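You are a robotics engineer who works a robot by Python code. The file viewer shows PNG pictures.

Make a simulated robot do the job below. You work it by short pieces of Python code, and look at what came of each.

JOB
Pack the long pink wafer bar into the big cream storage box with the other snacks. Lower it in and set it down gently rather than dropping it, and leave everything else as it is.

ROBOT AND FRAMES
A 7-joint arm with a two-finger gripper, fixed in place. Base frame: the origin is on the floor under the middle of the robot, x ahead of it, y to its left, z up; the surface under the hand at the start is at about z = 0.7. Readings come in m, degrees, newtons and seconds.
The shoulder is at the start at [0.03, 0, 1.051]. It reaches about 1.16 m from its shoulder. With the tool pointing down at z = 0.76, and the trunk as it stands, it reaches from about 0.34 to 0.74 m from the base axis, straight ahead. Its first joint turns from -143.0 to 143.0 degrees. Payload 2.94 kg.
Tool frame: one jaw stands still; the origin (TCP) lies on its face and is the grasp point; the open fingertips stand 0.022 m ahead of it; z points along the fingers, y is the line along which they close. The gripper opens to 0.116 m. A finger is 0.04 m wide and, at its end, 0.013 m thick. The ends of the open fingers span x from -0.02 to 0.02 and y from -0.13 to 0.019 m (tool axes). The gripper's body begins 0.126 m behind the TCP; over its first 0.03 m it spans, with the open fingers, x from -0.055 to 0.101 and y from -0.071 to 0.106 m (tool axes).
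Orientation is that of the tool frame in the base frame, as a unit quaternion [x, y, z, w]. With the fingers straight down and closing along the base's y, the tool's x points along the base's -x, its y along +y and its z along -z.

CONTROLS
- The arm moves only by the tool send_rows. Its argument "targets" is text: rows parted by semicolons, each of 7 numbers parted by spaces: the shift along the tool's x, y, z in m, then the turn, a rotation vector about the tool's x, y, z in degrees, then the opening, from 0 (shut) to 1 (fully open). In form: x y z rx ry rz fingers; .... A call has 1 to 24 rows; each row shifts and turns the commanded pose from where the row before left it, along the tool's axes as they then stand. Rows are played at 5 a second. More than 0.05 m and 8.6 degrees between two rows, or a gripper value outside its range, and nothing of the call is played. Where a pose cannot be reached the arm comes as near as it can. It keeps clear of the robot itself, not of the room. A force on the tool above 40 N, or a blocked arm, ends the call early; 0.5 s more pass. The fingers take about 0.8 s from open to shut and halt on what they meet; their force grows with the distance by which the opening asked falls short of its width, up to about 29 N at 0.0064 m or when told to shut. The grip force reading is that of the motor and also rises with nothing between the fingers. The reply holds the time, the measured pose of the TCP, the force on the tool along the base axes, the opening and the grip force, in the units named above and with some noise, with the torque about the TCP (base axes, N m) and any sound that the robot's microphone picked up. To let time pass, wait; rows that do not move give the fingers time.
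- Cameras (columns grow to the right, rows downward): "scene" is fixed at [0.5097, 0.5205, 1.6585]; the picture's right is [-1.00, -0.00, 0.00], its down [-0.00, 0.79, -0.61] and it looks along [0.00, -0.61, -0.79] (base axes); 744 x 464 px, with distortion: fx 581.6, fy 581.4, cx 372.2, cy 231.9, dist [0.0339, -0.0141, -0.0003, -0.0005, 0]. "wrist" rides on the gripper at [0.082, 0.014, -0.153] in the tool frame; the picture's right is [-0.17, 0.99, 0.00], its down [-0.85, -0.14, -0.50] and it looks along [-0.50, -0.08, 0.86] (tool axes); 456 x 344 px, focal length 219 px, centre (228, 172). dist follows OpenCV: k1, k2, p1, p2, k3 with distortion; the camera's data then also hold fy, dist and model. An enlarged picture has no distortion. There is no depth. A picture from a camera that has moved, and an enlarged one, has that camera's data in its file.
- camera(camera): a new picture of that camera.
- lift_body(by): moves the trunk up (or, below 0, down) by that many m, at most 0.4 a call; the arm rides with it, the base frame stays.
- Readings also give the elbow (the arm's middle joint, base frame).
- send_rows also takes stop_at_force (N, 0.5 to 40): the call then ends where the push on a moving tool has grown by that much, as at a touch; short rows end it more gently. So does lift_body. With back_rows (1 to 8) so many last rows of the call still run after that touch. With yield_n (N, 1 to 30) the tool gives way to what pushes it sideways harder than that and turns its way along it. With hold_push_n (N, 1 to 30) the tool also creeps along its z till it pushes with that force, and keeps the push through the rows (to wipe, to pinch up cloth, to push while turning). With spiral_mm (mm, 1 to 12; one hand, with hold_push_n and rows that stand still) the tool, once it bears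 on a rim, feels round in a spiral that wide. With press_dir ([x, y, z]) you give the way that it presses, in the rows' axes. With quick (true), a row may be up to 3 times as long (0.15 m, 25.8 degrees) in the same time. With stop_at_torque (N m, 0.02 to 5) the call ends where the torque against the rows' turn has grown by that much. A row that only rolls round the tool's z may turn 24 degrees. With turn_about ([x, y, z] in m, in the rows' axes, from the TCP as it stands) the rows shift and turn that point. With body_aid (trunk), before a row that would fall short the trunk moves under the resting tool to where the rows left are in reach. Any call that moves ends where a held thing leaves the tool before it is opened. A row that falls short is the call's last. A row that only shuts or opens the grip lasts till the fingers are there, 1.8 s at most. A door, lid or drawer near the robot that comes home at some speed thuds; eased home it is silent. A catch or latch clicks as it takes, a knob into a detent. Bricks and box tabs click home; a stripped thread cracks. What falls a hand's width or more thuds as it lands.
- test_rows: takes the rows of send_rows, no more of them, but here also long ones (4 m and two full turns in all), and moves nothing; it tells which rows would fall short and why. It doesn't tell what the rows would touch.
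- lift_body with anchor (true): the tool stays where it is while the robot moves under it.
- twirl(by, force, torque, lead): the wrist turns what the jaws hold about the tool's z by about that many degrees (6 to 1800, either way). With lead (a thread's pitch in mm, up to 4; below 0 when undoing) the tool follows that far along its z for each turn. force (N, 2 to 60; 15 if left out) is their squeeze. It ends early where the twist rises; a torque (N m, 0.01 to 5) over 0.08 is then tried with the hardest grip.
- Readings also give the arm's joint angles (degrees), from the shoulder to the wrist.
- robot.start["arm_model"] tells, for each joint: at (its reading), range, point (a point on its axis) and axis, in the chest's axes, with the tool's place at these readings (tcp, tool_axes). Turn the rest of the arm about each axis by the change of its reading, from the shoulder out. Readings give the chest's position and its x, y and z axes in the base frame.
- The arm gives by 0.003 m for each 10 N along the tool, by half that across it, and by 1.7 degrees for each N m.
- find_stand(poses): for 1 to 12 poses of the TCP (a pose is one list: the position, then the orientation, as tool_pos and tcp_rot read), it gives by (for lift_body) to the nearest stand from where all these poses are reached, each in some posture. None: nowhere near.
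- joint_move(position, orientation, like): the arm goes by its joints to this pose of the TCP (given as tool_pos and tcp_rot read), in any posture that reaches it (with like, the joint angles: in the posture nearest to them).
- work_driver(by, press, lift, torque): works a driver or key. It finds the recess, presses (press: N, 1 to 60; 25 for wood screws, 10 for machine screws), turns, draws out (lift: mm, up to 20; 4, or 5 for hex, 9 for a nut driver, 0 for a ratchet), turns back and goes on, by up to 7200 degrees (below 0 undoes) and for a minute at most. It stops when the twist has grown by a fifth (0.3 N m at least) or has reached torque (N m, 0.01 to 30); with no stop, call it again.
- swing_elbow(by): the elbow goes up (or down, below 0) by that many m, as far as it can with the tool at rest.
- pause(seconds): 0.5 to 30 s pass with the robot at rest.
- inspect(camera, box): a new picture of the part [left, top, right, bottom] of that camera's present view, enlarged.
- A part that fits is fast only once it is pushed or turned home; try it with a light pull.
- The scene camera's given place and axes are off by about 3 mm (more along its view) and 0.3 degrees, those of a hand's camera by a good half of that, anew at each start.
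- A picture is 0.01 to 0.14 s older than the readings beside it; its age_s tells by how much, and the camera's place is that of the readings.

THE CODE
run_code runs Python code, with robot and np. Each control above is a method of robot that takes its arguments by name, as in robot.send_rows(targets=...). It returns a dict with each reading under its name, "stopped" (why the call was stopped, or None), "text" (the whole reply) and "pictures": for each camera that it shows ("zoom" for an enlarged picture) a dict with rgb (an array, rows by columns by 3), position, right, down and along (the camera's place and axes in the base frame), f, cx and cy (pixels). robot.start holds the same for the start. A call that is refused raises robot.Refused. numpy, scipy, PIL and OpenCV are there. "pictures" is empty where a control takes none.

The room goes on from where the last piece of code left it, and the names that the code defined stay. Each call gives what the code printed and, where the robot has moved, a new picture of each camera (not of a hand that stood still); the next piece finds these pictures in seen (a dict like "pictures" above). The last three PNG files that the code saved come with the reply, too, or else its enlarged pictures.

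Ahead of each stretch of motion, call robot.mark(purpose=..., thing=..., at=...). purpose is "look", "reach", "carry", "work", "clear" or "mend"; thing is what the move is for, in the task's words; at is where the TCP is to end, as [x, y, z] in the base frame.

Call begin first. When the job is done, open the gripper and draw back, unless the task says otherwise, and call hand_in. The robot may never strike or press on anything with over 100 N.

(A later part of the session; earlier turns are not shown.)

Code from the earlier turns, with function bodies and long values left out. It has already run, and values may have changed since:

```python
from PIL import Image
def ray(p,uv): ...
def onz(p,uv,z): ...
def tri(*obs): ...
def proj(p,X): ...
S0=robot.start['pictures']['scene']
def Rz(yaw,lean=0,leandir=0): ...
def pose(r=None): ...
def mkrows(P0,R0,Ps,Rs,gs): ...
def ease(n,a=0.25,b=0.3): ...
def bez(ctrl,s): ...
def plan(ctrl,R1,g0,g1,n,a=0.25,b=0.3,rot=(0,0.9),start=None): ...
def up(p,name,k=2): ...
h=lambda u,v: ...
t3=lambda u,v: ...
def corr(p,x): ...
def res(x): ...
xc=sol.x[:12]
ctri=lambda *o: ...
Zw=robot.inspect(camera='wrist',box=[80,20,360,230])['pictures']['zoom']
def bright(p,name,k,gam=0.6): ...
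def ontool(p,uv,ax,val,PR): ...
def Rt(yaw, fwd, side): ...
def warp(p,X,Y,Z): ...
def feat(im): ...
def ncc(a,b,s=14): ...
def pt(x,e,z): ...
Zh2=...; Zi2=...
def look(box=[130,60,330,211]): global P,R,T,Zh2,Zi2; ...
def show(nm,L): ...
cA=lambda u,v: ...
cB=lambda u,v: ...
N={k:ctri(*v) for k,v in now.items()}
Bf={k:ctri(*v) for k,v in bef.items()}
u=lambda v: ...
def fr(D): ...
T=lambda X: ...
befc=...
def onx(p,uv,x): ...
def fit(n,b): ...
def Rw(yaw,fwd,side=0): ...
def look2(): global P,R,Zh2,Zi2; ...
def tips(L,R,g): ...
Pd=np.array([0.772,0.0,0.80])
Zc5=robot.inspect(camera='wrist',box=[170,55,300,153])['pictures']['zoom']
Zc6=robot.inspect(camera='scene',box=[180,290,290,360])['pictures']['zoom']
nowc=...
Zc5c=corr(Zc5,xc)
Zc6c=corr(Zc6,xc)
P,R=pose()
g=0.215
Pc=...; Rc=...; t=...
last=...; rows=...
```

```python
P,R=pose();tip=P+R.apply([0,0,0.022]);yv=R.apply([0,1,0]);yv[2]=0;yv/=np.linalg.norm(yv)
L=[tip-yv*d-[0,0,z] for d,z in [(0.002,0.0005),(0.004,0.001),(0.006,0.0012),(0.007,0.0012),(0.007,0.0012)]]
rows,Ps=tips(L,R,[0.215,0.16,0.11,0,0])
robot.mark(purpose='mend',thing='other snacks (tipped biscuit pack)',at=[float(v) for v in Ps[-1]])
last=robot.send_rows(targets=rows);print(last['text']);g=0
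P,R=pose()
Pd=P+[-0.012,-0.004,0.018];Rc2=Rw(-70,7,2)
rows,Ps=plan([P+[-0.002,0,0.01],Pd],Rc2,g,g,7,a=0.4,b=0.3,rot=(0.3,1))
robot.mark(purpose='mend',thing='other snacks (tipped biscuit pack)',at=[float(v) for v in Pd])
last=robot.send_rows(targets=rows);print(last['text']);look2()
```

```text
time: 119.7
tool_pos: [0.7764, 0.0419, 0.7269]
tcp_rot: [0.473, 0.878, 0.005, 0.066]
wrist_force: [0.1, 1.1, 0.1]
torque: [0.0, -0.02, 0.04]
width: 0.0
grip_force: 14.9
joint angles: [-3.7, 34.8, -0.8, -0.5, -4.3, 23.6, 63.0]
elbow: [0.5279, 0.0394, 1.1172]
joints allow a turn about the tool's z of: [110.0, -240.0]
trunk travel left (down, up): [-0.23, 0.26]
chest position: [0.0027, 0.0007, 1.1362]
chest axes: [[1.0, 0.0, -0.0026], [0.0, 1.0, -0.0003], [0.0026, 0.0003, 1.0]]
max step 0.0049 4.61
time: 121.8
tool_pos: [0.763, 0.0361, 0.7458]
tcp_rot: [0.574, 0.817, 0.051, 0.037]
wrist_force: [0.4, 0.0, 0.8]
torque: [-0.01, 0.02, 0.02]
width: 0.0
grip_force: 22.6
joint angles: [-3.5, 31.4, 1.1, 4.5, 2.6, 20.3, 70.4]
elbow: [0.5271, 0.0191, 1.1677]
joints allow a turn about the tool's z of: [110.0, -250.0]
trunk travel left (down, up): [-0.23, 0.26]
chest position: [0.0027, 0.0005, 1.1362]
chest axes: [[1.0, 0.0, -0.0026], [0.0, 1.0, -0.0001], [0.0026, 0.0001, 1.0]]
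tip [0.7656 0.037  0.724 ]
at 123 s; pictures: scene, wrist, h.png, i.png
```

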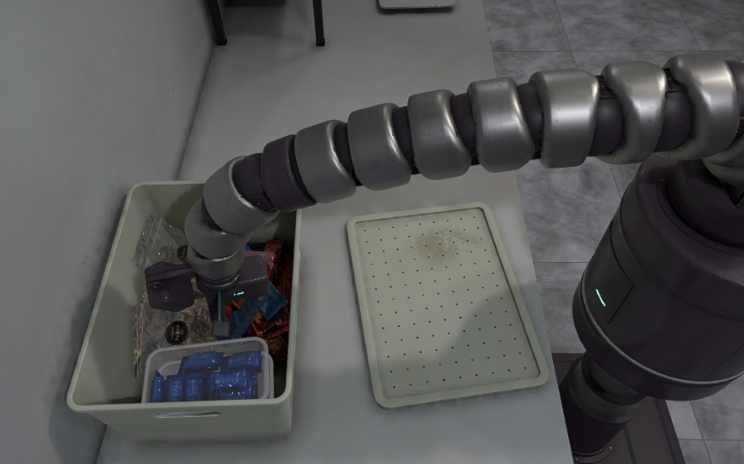

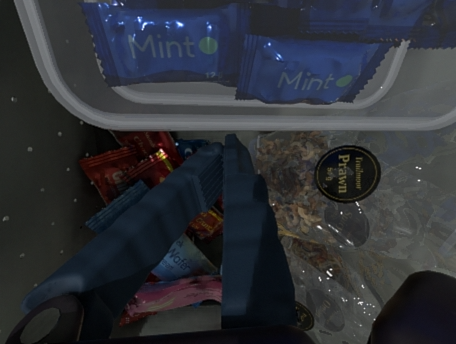

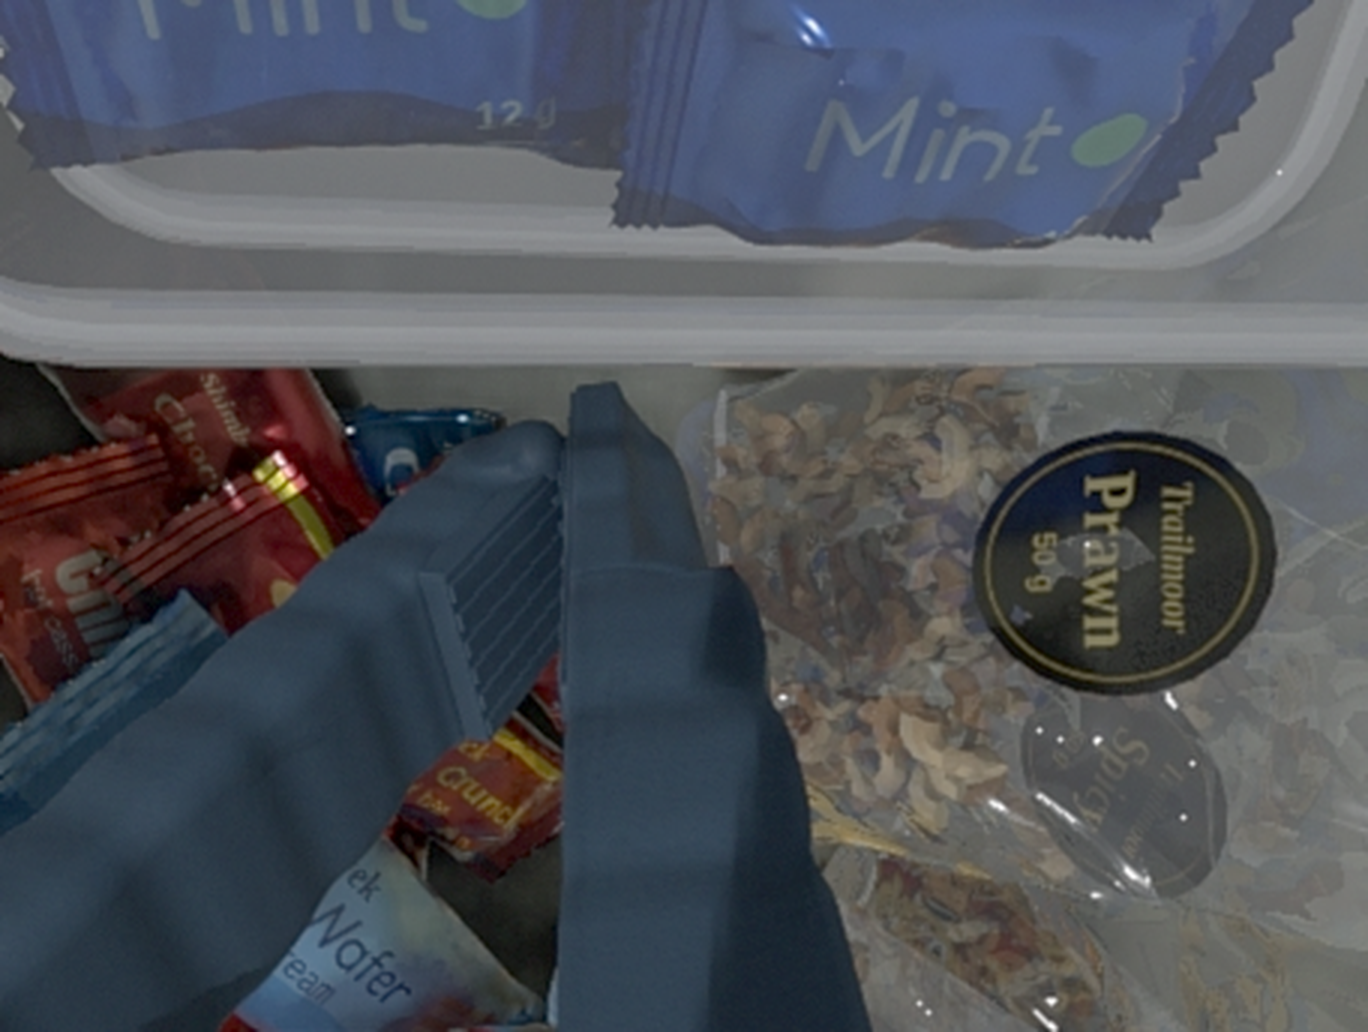

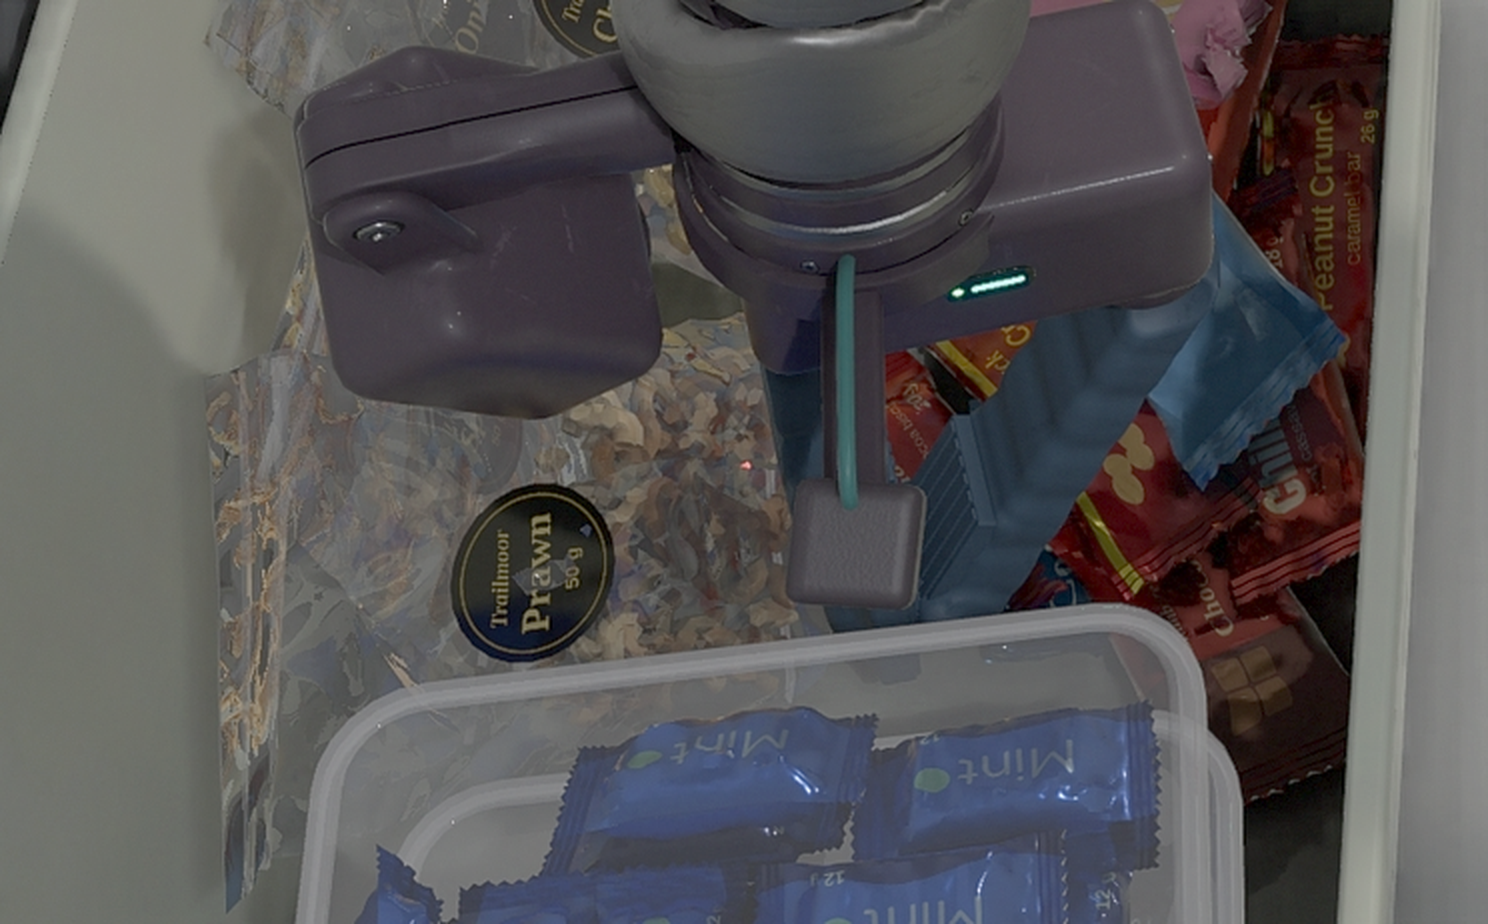

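```python
P,R=pose()
Pd=np.array([0.775,-0.025,0.88])
rows,Ps=plan([P+[0.003,0,0.08],Pd],R,g,g,10,a=0.4,b=0.3,rot=(0,1))
robot.mark(purpose='mend',thing='other snacks (prawn bag)',at=[float(v) for v in Pd])
last=robot.send_rows(targets=rows);print(last['text'])
Zc7=robot.inspect(camera='wrist',box=[150,0,390,181])['pictures']['zoom'];bright(Zc7,'a.png',3,0.7)
Zc8=robot.inspect(camera='scene',box=[105,270,285,385])['pictures']['zoom'];bright(Zc8,'b.png',2,0.7)
```

```text
max step 0.0235 0.0
time: 126.3
tool_pos: [0.7764, -0.0257, 0.8796]
tcp_rot: [0.574, 0.816, 0.051, 0.037]
wrist_force: [-0.7, -0.9, 0.0]
torque: [0.0, -0.01, 0.03]
width: 0.0
grip_force: 22.4
joint angles: [-0.1, 27.3, 2.3, 4.4, 2.3, 24.5, 65.2]
elbow: [0.5248, -0.022, 1.2622]
joints allow a turn about the tool's z of: [110.0, -240.0]
trunk travel left (down, up): [-0.23, 0.26]
chest position: [0.0026, 0.0002, 1.1362]
chest axes: [[1.0, 0.0, -0.0026], [0.0, 1.0, 0.0001], [0.0026, -0.0001, 1.0]]
at 126 s; pictures: scene, wrist, a.png, b.png
```

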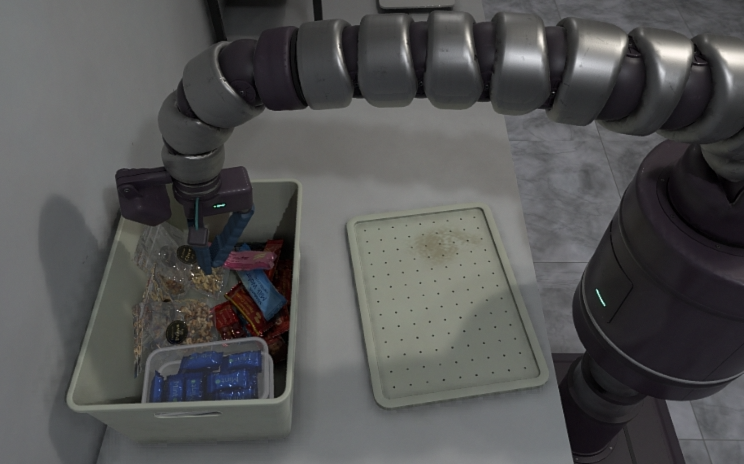

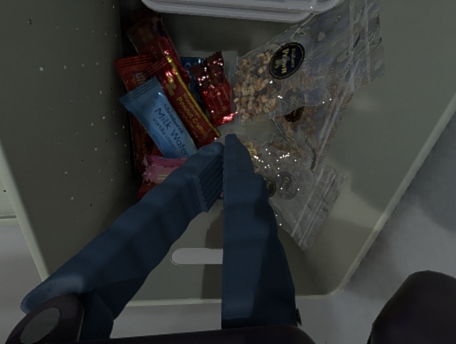

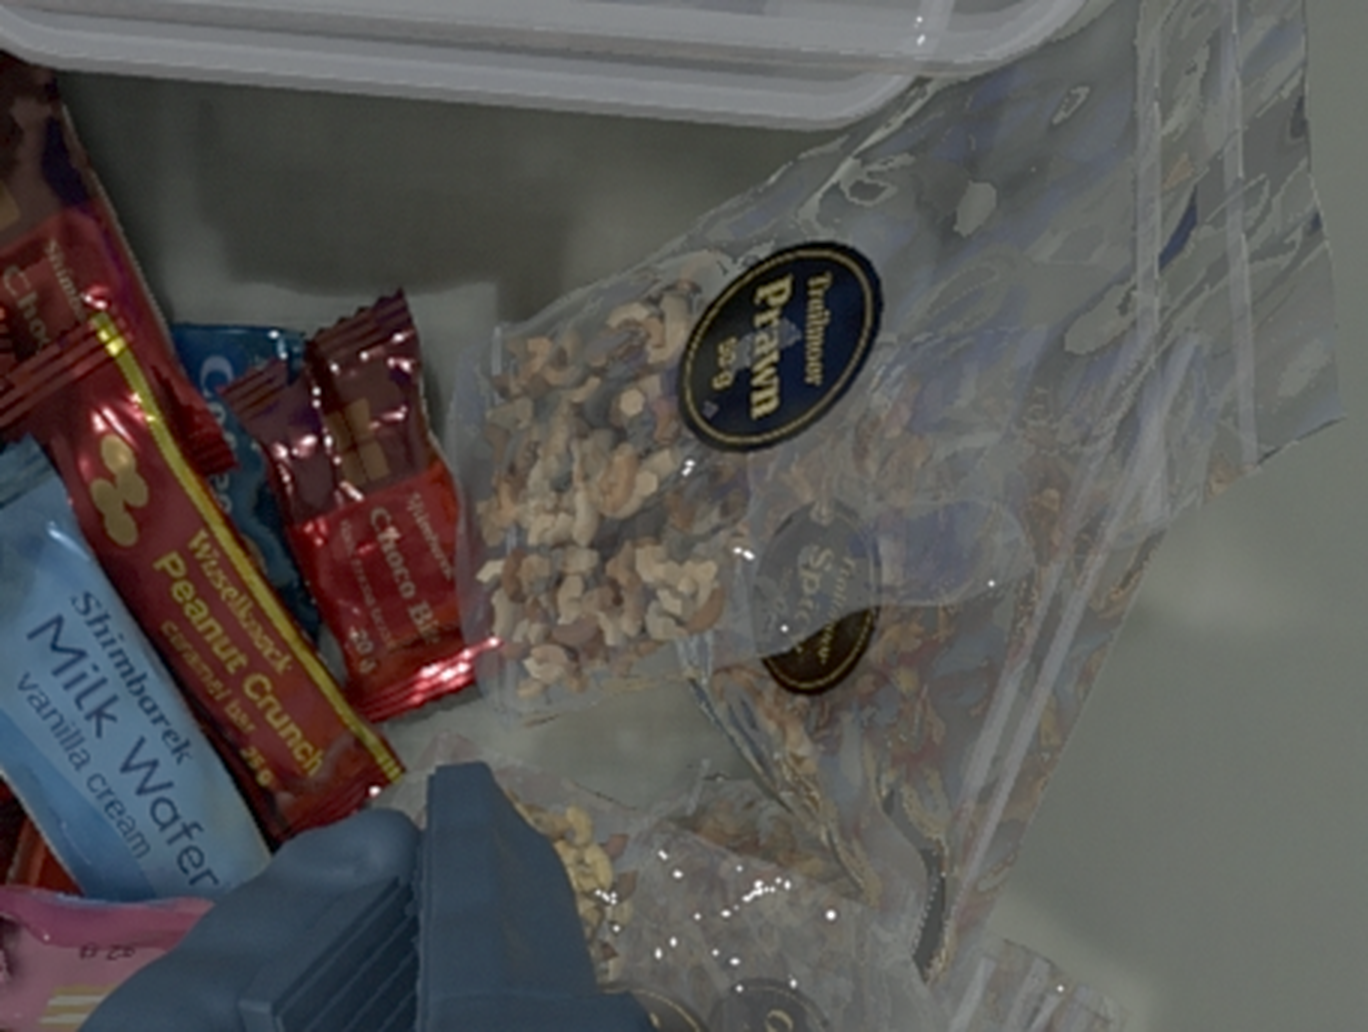

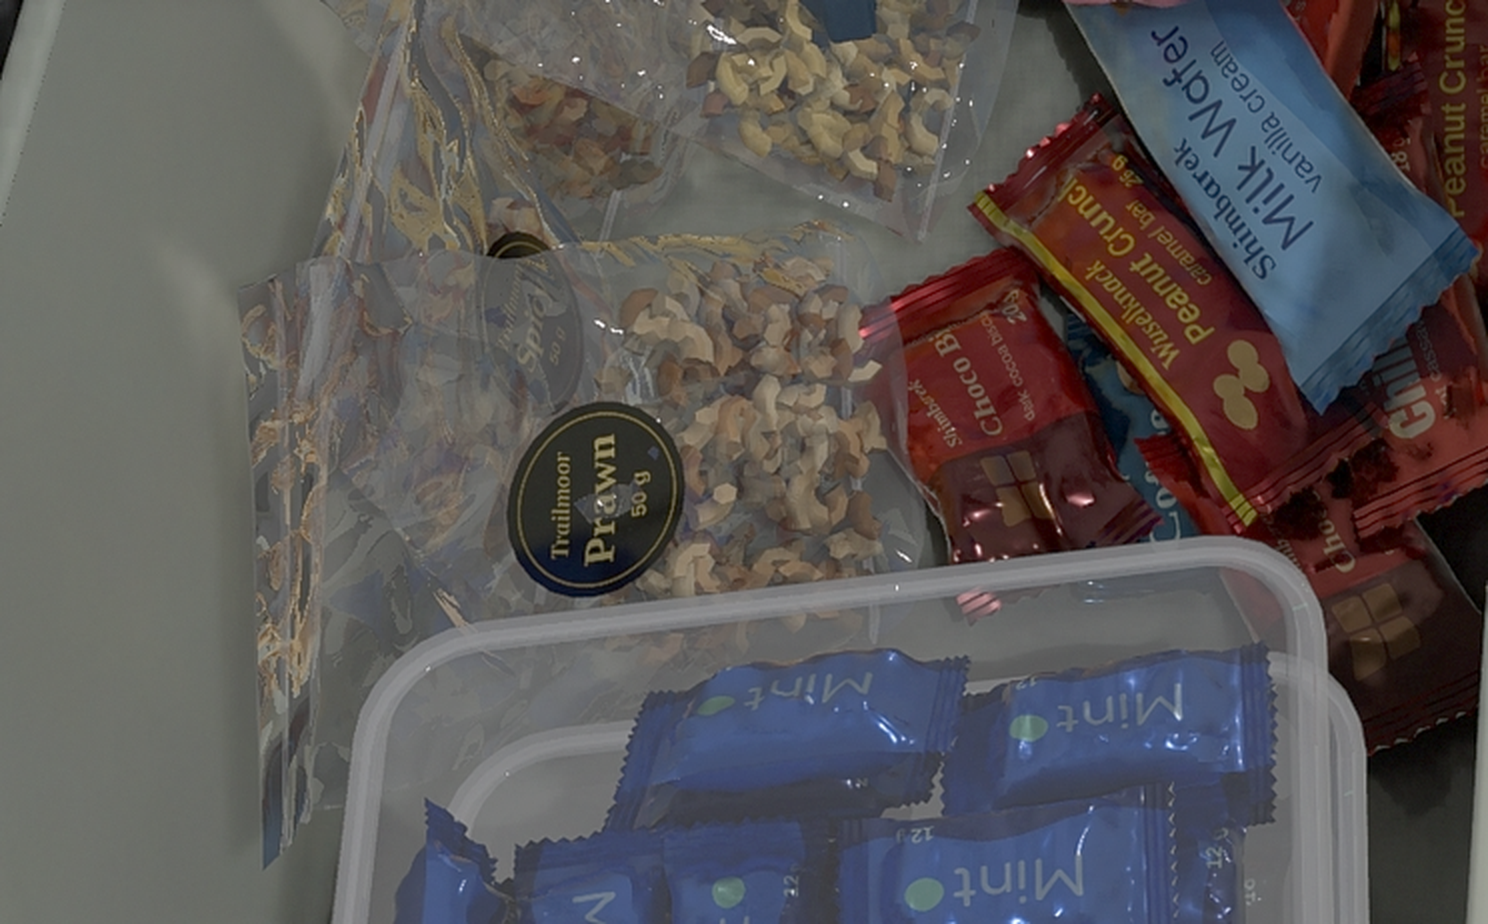

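```python
now=dict(label=[(Zc7,t3(781,345)),(Zc8,h(595,500))],P=[(Zc7,t3(762,290)),(Zc8,h(613,562))],n=[(Zc7,t3(752,420)),(Zc8,h(614,433))],
 topM=[(Zc7,t3(1340,420)),(Zc8,h(236,290))],zipM=[(Zc7,t3(1250,465)),(Zc8,h(276,282))],botP=[(Zc7,t3(497,328)),(Zc8,h(874,642))],nut=[(Zc7,t3(487,572)),(Zc8,h(862,372))],spicy=[(Zc7,t3(815,597)),(Zc8,h(532,322))],botM=[(Zc7,t3(500,715)),(Zc8,h(825,222))])
N2={k:ctri(*v) for k,v in now.items()}
for k in N2:print(k,N2[k],N.get(k),Bf.get(k))
Zc8c=corr(Zc8,xc)
for z in (0.80,0.81,0.82,0.83):
    X=onz(Zc8c,h(264,870),z);print(X.round(3),np.linalg.norm(X-N2['topM'][0]).round(3),np.linalg.norm(X-N2['botP'][0]).round(3))
nowc=dict(logo=[(Zc7,t3(350,435)),(Zc8,h(1015,482))],g20=[(Zc7,t3(357,642)),(Zc8,h(1012,312))],C=[(Zc7,t3(380,520)),(Zc8,h(990,426))],S=[(Zc7,t3(417,501)),(Zc8,h(953,442))],d=[(Zc7,t3(345,528)),(Zc8,h(1028,416))],k=[(Zc7,t3(447,574)),(Zc8,h(917,386))],
 c1=[(Zc7,t3(220,394)),(Zc8,h(1162,520))],c2=[(Zc7,t3(402,288)),(Zc8,h(966,624))],c3=[(Zc7,t3(512,655)),(Zc8,h(835,325))],
 bandL=[(Zc7,t3(290,528)),(Zc8,h(1093,410))],bandR=[(Zc7,t3(440,460)),(Zc8,h(930,480))])
fit(nowc,{k:befc[k] for k in nowc})
Zc9=robot.inspect(camera='wrist',box=[255,0,455,255])['pictures']['zoom']
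def contrast(p,name,k):
    a=p['rgb'].astype(float);lo,hi=np.percentile(a,[3,99]);im=Image.fromarray(np.clip((a-lo)/(hi-lo)*255,0,255).astype(np.uint8));im.resize((im.width*k,im.height*k),Image.LANCZOS).save(name)
contrast(Zc9,'a.png',3)
Zc10=robot.inspect(camera='scene',box=[100,215,260,390])['pictures']['zoom'];contrast(Zc10,'b.png',2)
contrast(Zw,'c.png',3)
```

```text
label (array([0.8369, 0.0599, 0.7844]), [0.0013, 0.0013]) (array([0.8465, 0.0498, 0.7882]), [0.0006, 0.0006]) (array([0.8473, 0.0187, 0.7954]), [0.0003, 0.0003])
P (array([0.8344, 0.0684, 0.7732]), [0.0014, 0.0014]) (array([0.8427, 0.0592, 0.7778]), [0.0004, 0.0004]) (array([0.8452, 0.0296, 0.7901]), [0.0001, 0.0001])
n (array([0.834 , 0.0468, 0.789 ]), [0.0008, 0.0008]) (array([0.8451, 0.0366, 0.7917]), [0.0006, 0.0006]) (array([0.8428, 0.0074, 0.7977]), [0.0003, 0.0003])
topM (array([0.8807, 0.0625, 0.874 ]), [0.0004, 0.0004]) (array([0.909 , 0.0405, 0.8678]), [0.0001, 0.0001]) None
zipM (array([0.8776, 0.0555, 0.8655]), [0.0006, 0.0006]) None None
botP (array([0.7972, 0.0529, 0.7044]), [0.001, 0.001]) (array([0.7981, 0.0523, 0.7033]), [0.0006, 0.0006]) (array([0.7874, 0.0513, 0.7682]), [0.0, 0.0])
nut (array([0.8003, 0.0033, 0.7376]), [0.0001, 0.0001]) (array([0.8245, 0.0236, 0.7977]), [0.0058, 0.0058]) None
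spicy (array([0.8593, 0.0169, 0.7832]), [0.0009, 0.0009]) (array([0.8709, 0.0159, 0.7875]), [0.0004, 0.0004]) (array([0.8766, 0.0211, 0.7858]), [0.0003, 0.0003])
botM (array([ 0.8072, -0.0236,  0.7579]), [0.0015, 0.0015]) None None
[0.877 0.148 0.8  ] 0.113 0.157
[0.873 0.153 0.81 ] 0.111 0.164
[0.868 0.157 0.82 ] 0.11 0.171
[0.864 0.161 0.83 ] 0.11 0.179
logo (array([0.7648, 0.0262, 0.729 ]), [0.0006, 0.0006]) (array([0.7675, 0.0077, 0.7447]), [0.0017, 0.0006, 0.0013])
g20 (array([ 0.7739, -0.0211,  0.7219]), [0.0004, 0.0004]) (array([ 0.7677, -0.0338,  0.7366]), [0.0001, 0.0001])
C (array([0.7749, 0.0081, 0.7214]), [0.0008, 0.0008]) (array([ 0.7728, -0.0081,  0.7451]), [0.0014, 0.0004, 0.0016])
S (array([0.7821, 0.014 , 0.7245]), [0.0013, 0.0013]) (array([ 0.7815, -0.0044,  0.7477]), [0.0013, 0.0002, 0.0011])
d (array([0.767 , 0.0048, 0.7199]), [0.0007, 0.0007]) (array([ 0.7631, -0.0094,  0.7399]), [0.0013, 0.0004, 0.0014])
k (array([ 0.7928, -0.0015,  0.7223]), [0.0008, 0.0008]) (array([ 0.7882, -0.0219,  0.7469]), [0.0015, 0.0001, 0.0015])
c1 (array([0.7347, 0.0283, 0.7148]), [0.0011, 0.0011]) (array([0.7404, 0.0239, 0.726 ]), [0.0008, 0.0004, 0.0004])
c2 (array([0.7723, 0.057 , 0.7216]), [0.0007, 0.0007]) (array([0.7833, 0.0379, 0.7494]), [0.0013, 0.0003, 0.0011])
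c3 (array([ 0.8141, -0.0188,  0.7199]), [0.0, 0.0]) (array([ 0.8111, -0.0394,  0.7543]), [0.0, 0.0])
bandL (array([0.7537, 0.0019, 0.7171]), [0.0013, 0.0013]) (array([ 0.758 , -0.0105,  0.7293]), [0.0017, 0.0007, 0.001])
bandR (array([0.7857, 0.0238, 0.725 ]), [0.0014, 0.0014]) (array([0.7902, 0.0065, 0.7552]), [0.0005, 0.0005])
[-6.5 21.1 11. ] 24.7 0.0139 [-0.0007  0.0158 -0.0216]
at 126 s; pictures: a.png, b.png, c.png
```

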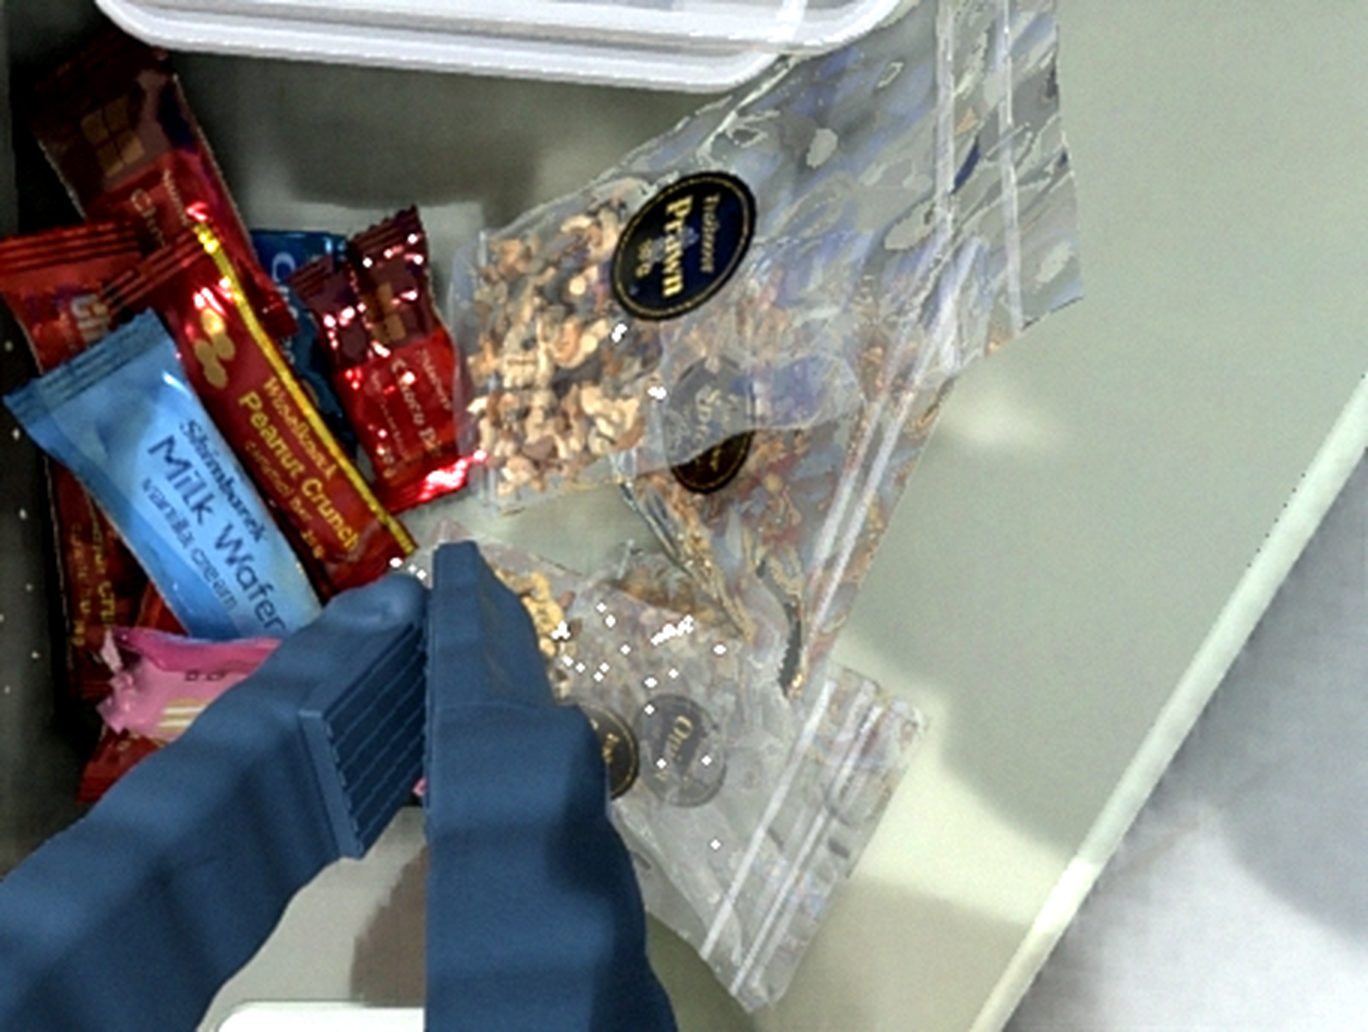

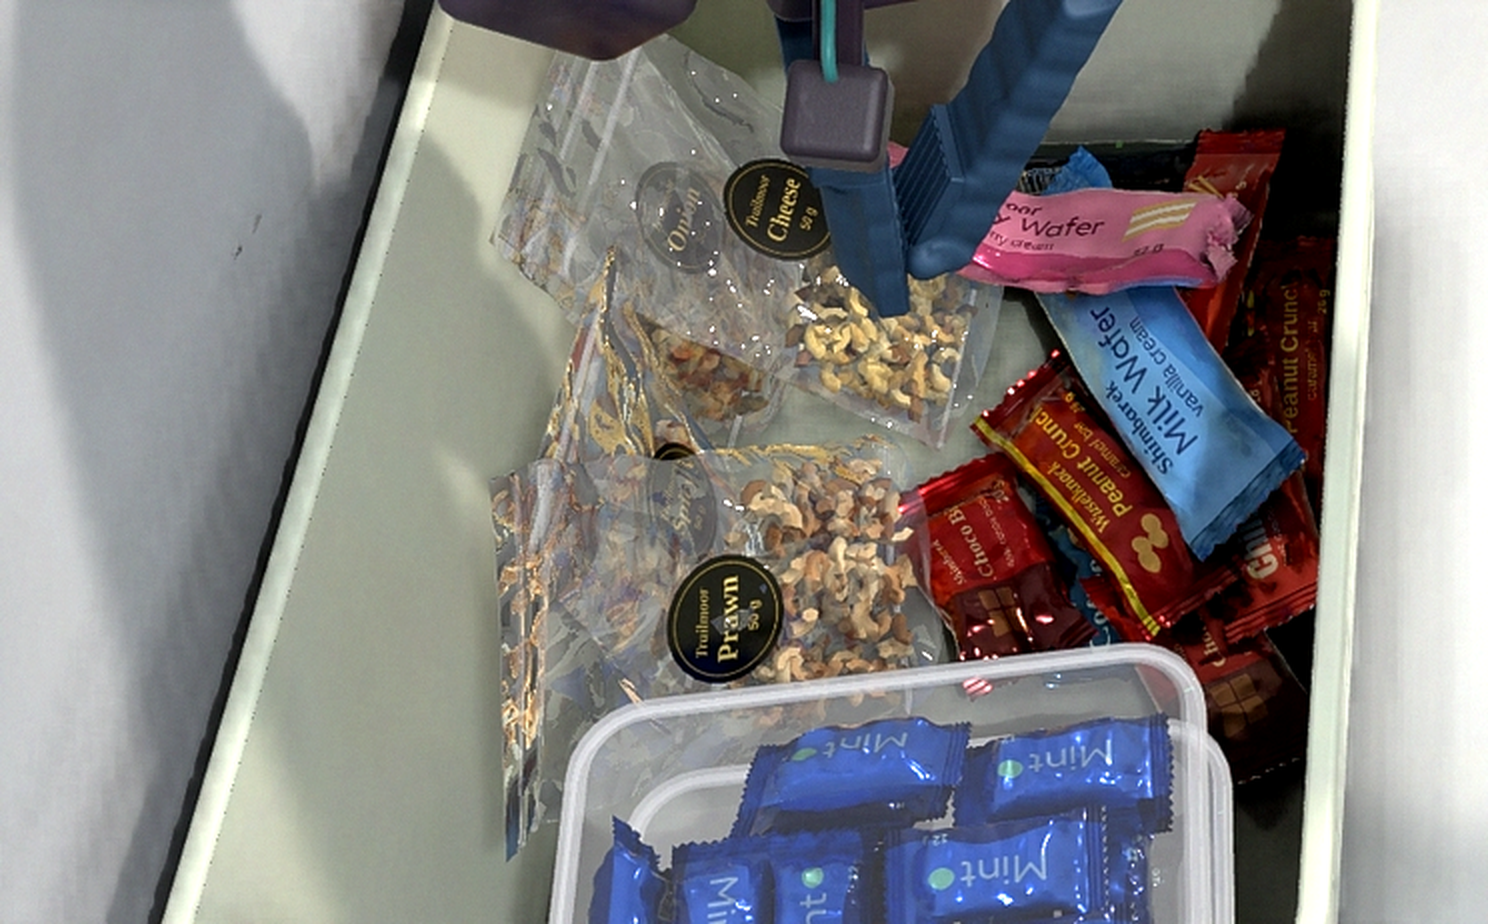

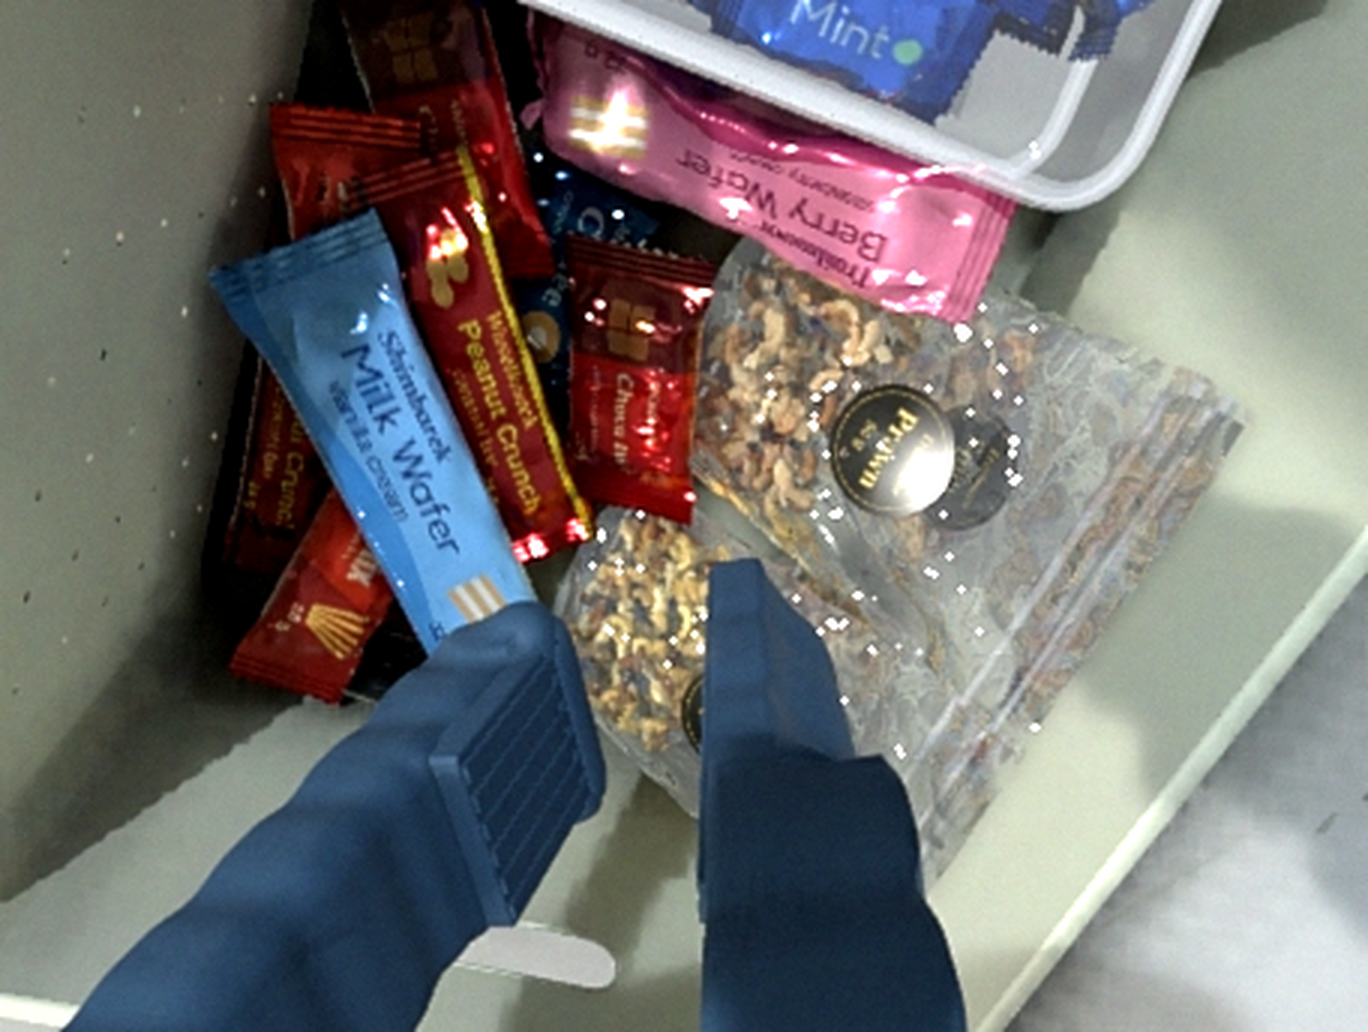

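```python
P,R=pose()
for fwd in (16,19,22,25,28,31,34):
    Ra=Rw(-85,fwd,-12);Rb=Rw(-85,fwd,12)
    A1=np.array([0.884,0.097,0.89])-Ra.apply([0,0,0.022]);A2=np.array([0.886,0.093,0.833])-Ra.apply([0,0,0.022]);B1=np.array([0.884,0.0,0.835])-Rb.apply([0,0,0.022])
    t=robot.test_rows(targets=mkrows(P,R,[A1,A2,B1],[Ra,Ra,Rb],[.3]*3))['text'];print(fwd,t)
    if t.startswith('every'):break
S0c=corr(S0,xc)
print('room wall',onz(S0c,(213,47),0.70),onz(S0c,(179,175),0.70),onz(S0c,(101,445),0.70))
Zc9c=corr(Zc9,xc);print('rim inner',[onz(Zc9c,t3(*uv),0.90).round(4) for uv in [(1365,378),(1200,650),(1030,925)]])
print([(A2+Ra.apply(v)).round(3) for v in ([0.03,0.106,-0.16],[-0.03,0.106,-0.16],[0,0.075,-0.126],[0,0.019,0.022],[0,0.03,-0.05],[0.02,-0.045,0.02],[-0.02,-0.045,0.02],[0.02,-0.058,0.008])])
print('spicy top corner',ctri((Zc9,t3(792,700)),(Zc10,h(612,245))))
```

```text
16 would fall short: row 1, 2, 3 (row 1: the arm can't take that pose from this posture; short by 0.082 m and 10.0 degrees; no clear posture reaches the last pose from here; it does with the tool turned by [11.0, -10.0, 1.0] degrees about the base axes; with body_aid the robot looks for a place from which the rows are in reach)
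19 would fall short: row 1, 2, 3 (row 1: the arm can't take that pose from this posture; short by 0.06 m and 7.0 degrees; no clear posture reaches the last pose from here; it does with the tool turned by [11.0, -10.0, 2.0] degrees about the base axes; with body_aid the robot looks for a place from which the rows are in reach)
22 would fall short: row 1, 2, 3 (row 1: the arm can't take that pose from this posture; short by 0.03 m and 4.0 degrees; another posture of the arm reaches the last pose; with body_aid the robot looks for a place from which the rows are in reach)
25 every row is in reach
room wall [ 0.9492832  -0.85277828  0.7       ] [ 0.94421148 -0.37609909  0.7       ] [0.94458591 0.21667616 0.7       ]
rim inner [array([0.9169, 0.0584, 0.9   ]), array([0.9186, 0.0079, 0.9   ]), array([ 0.92 , -0.063,  0.9  ])]
[array([0.902, 0.175, 1.029]), array([0.907, 0.117, 1.043]), array([0.891, 0.134, 0.994]), array([0.903, 0.096, 0.84 ]), array([0.883, 0.112, 0.909]), array([0.843, 0.105, 0.812]), array([0.846, 0.066, 0.822]), array([0.826, 0.105, 0.818])]
spicy top corner (array([ 0.8734, -0.0359,  0.8518]), [0.0004, 0.0004])
at 126 s; pictures: scene, wrist
```

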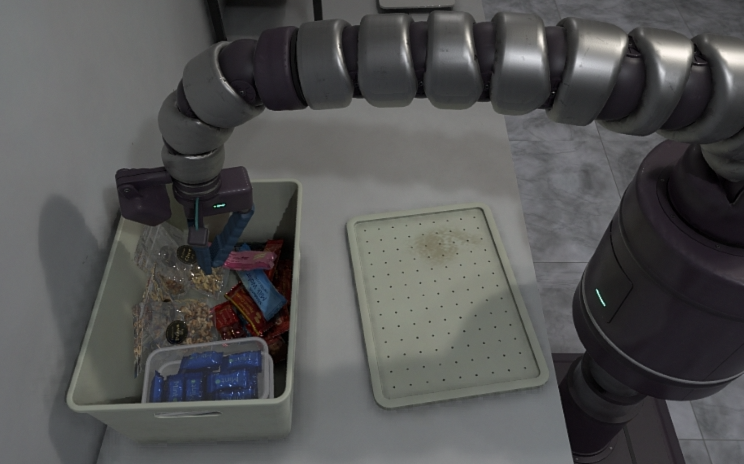

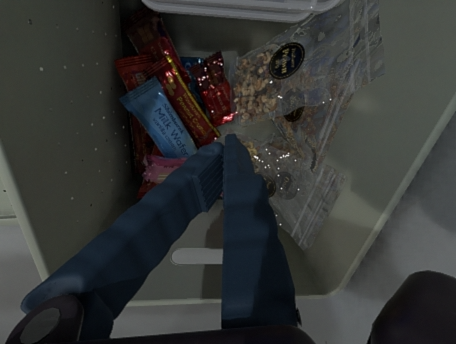

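```python
P,R=pose();g=0.24
Ra=Rw(-85,26,-12)
A1=np.array([0.884,0.112,0.882])-Ra.apply([0,0,0.022])
rows,Ps=plan([[0.80,0.09,0.92],A1+[-0.025,0.005,0.02],A1],Ra,g,g,12,a=0.25,b=0.4,rot=(0,0.8))
t=robot.test_rows(targets=rows)['text'];print(t)
if t.startswith('every'):
    robot.mark(purpose='mend',thing='other snacks (prawn bag)',at=[float(v) for v in A1])
    last=robot.send_rows(targets=rows);print(last['text'])
def look3():
    global Zh2,Zi2,P,R
    P,R=pose();tip=P+R.apply([0,0,0.022]);print('tip',tip.round(4))
    Zh2=robot.inspect(camera='wrist',box=[50,30,350,256])['pictures']['zoom'];contrast(Zh2,'h.png',3)
    Zi2=robot.inspect(camera='scene',box=[70,235,290,395])['pictures']['zoom'];contrast(Zi2,'i.png',2)
look3()
```

```text
max step 0.0238 3.99
every row is in reach
time: 129.1
tool_pos: [0.8703, 0.1186, 0.9014]
tcp_rot: [0.638, 0.73, 0.074, 0.233]
wrist_force: [0.3, -0.1, -0.2]
torque: [-0.01, -0.05, 0.02]
width: 0.0281
grip_force: 0.0
joint angles: [-9.9, 30.9, -3.4, -0.3, -19.8, 22.4, 103.3]
elbow: [0.518, 0.1217, 1.212]
joints allow a turn about the tool's z of: [70.0, -270.0]
trunk travel left (down, up): [-0.23, 0.26]
chest position: [0.0029, 0.0017, 1.1371]
chest axes: [[1.0, 0.0, -0.0027], [0.0, 1.0, -0.0007], [0.0027, 0.0007, 1.0]]
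tip [0.8799 0.1144 0.882 ]
at 129 s; pictures: scene, wrist, h.png, i.png
```

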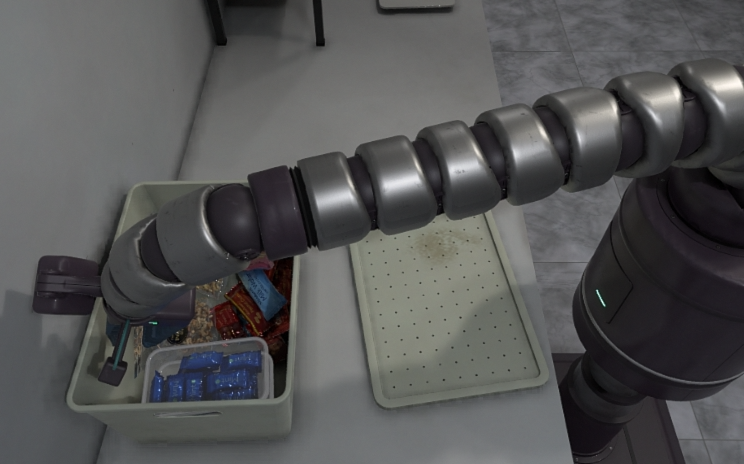

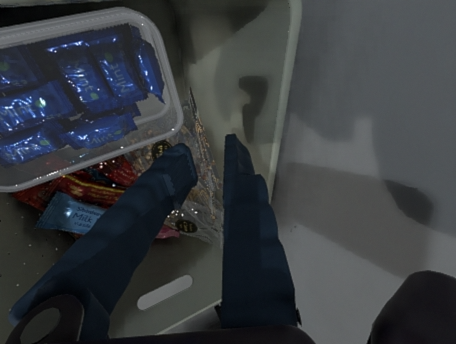

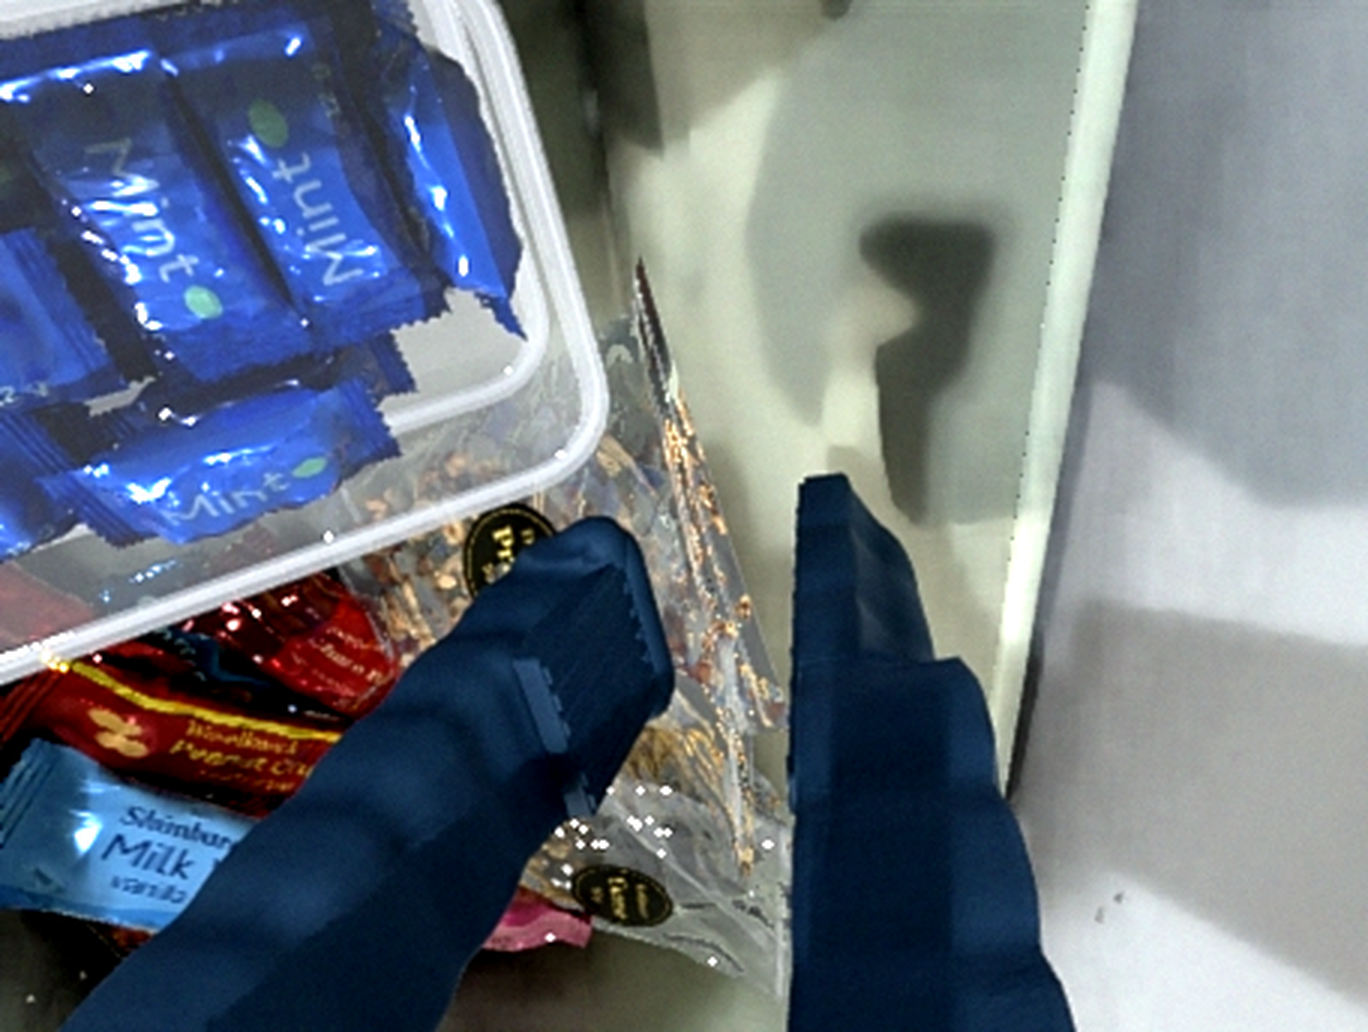

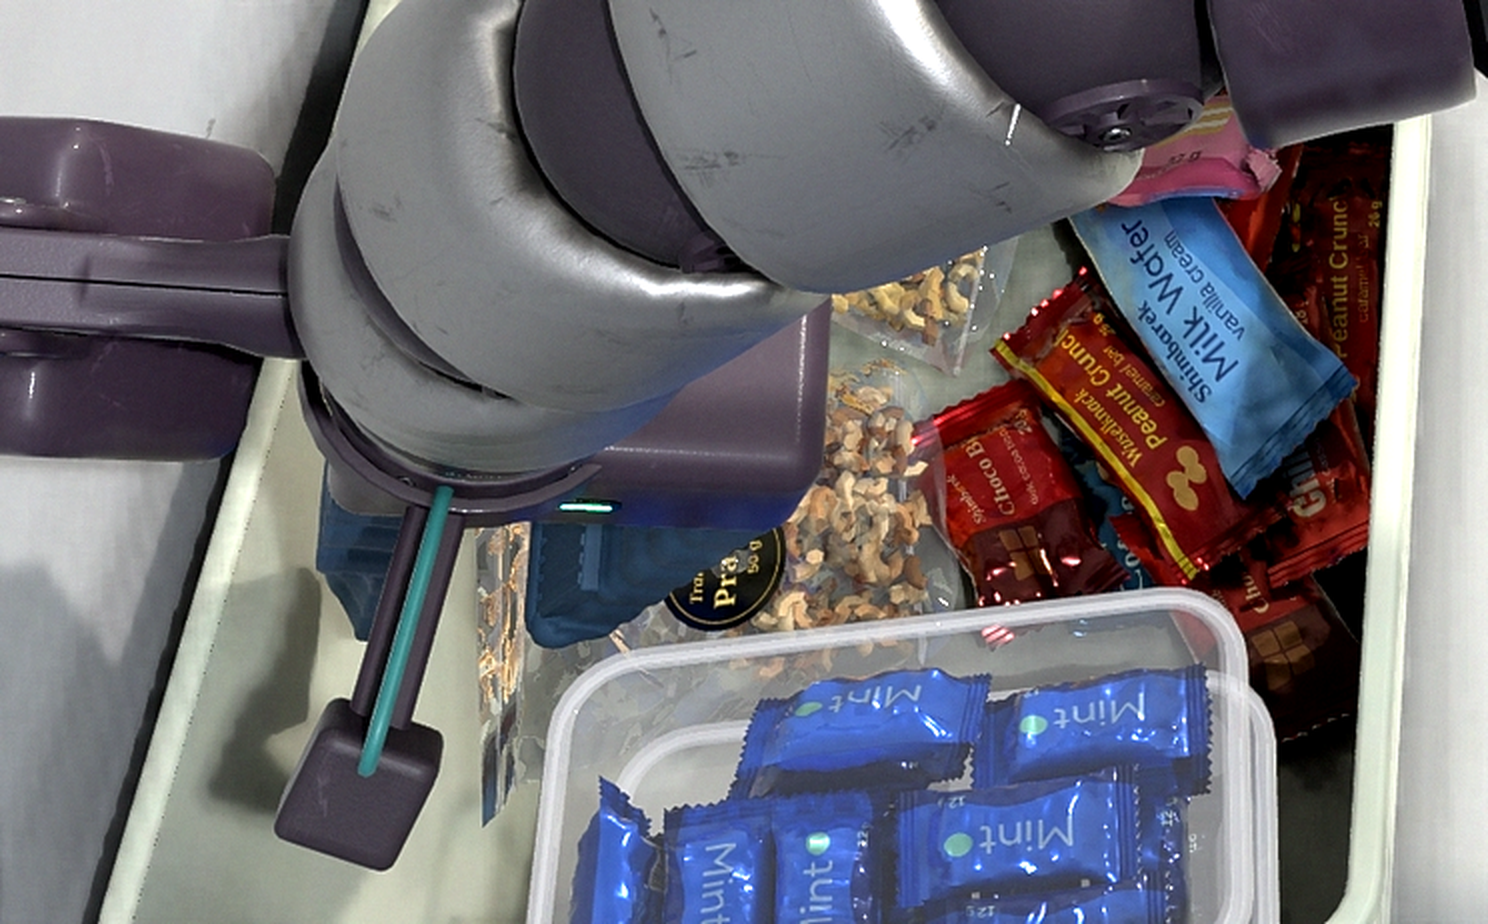

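```python
print(ctri((Zh2,t3(639,257)),(Zc8,h(264,870))),ctri((Zh2,t3(790,690)),(Zc8,h(236,290))))
P,R=pose();a=P+R.apply([0,0,0.022]);b=np.array([0.884,0.107,0.836]);c=np.array([0.879,0.106,0.827])
L=[a+(b-a)*s for s in ease(7,0.3,0.3)]+[b+(c-b)*s for s in (0.4,0.8,1)]
rows,Ps=tips(L,R,[0.24]*7+[0.17,0.11,0.0])
t=robot.test_rows(targets=rows)['text'];print(t)
if t.startswith('every'):
    robot.mark(purpose='mend',thing='other snacks (prawn bag)',at=[float(v) for v in Ps[-1]])
    last=robot.send_rows(targets=rows,stop_at_force=5);print(last['text']);g=0;look3()
```

```text
(array([0.8773, 0.1475, 0.799 ]), [0.0005, 0.0005]) (array([0.8913, 0.0487, 0.8497]), [0.0005, 0.0005])
every row is in reach
time: 132.9
tool_pos: [0.8701, 0.1095, 0.8455]
tcp_rot: [0.637, 0.73, 0.073, 0.238]
wrist_force: [0.7, -0.2, 0.7]
torque: [-0.01, -0.01, -0.03]
width: 0.0001
grip_force: 23.2
joint angles: [-11.9, 32.5, -1.7, -0.2, -20.8, 20.6, 103.8]
elbow: [0.5207, 0.1196, 1.1702]
joints allow a turn about the tool's z of: [70.0, -270.0]
trunk travel left (down, up): [-0.23, 0.26]
chest position: [0.0028, 0.0017, 1.1368]
chest axes: [[1.0, 0.0001, -0.0026], [-0.0001, 1.0, -0.0007], [0.0026, 0.0007, 1.0]]
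tip [0.8798 0.1052 0.8262]
at 134 s; pictures: scene, wrist, h.png, i.png
```

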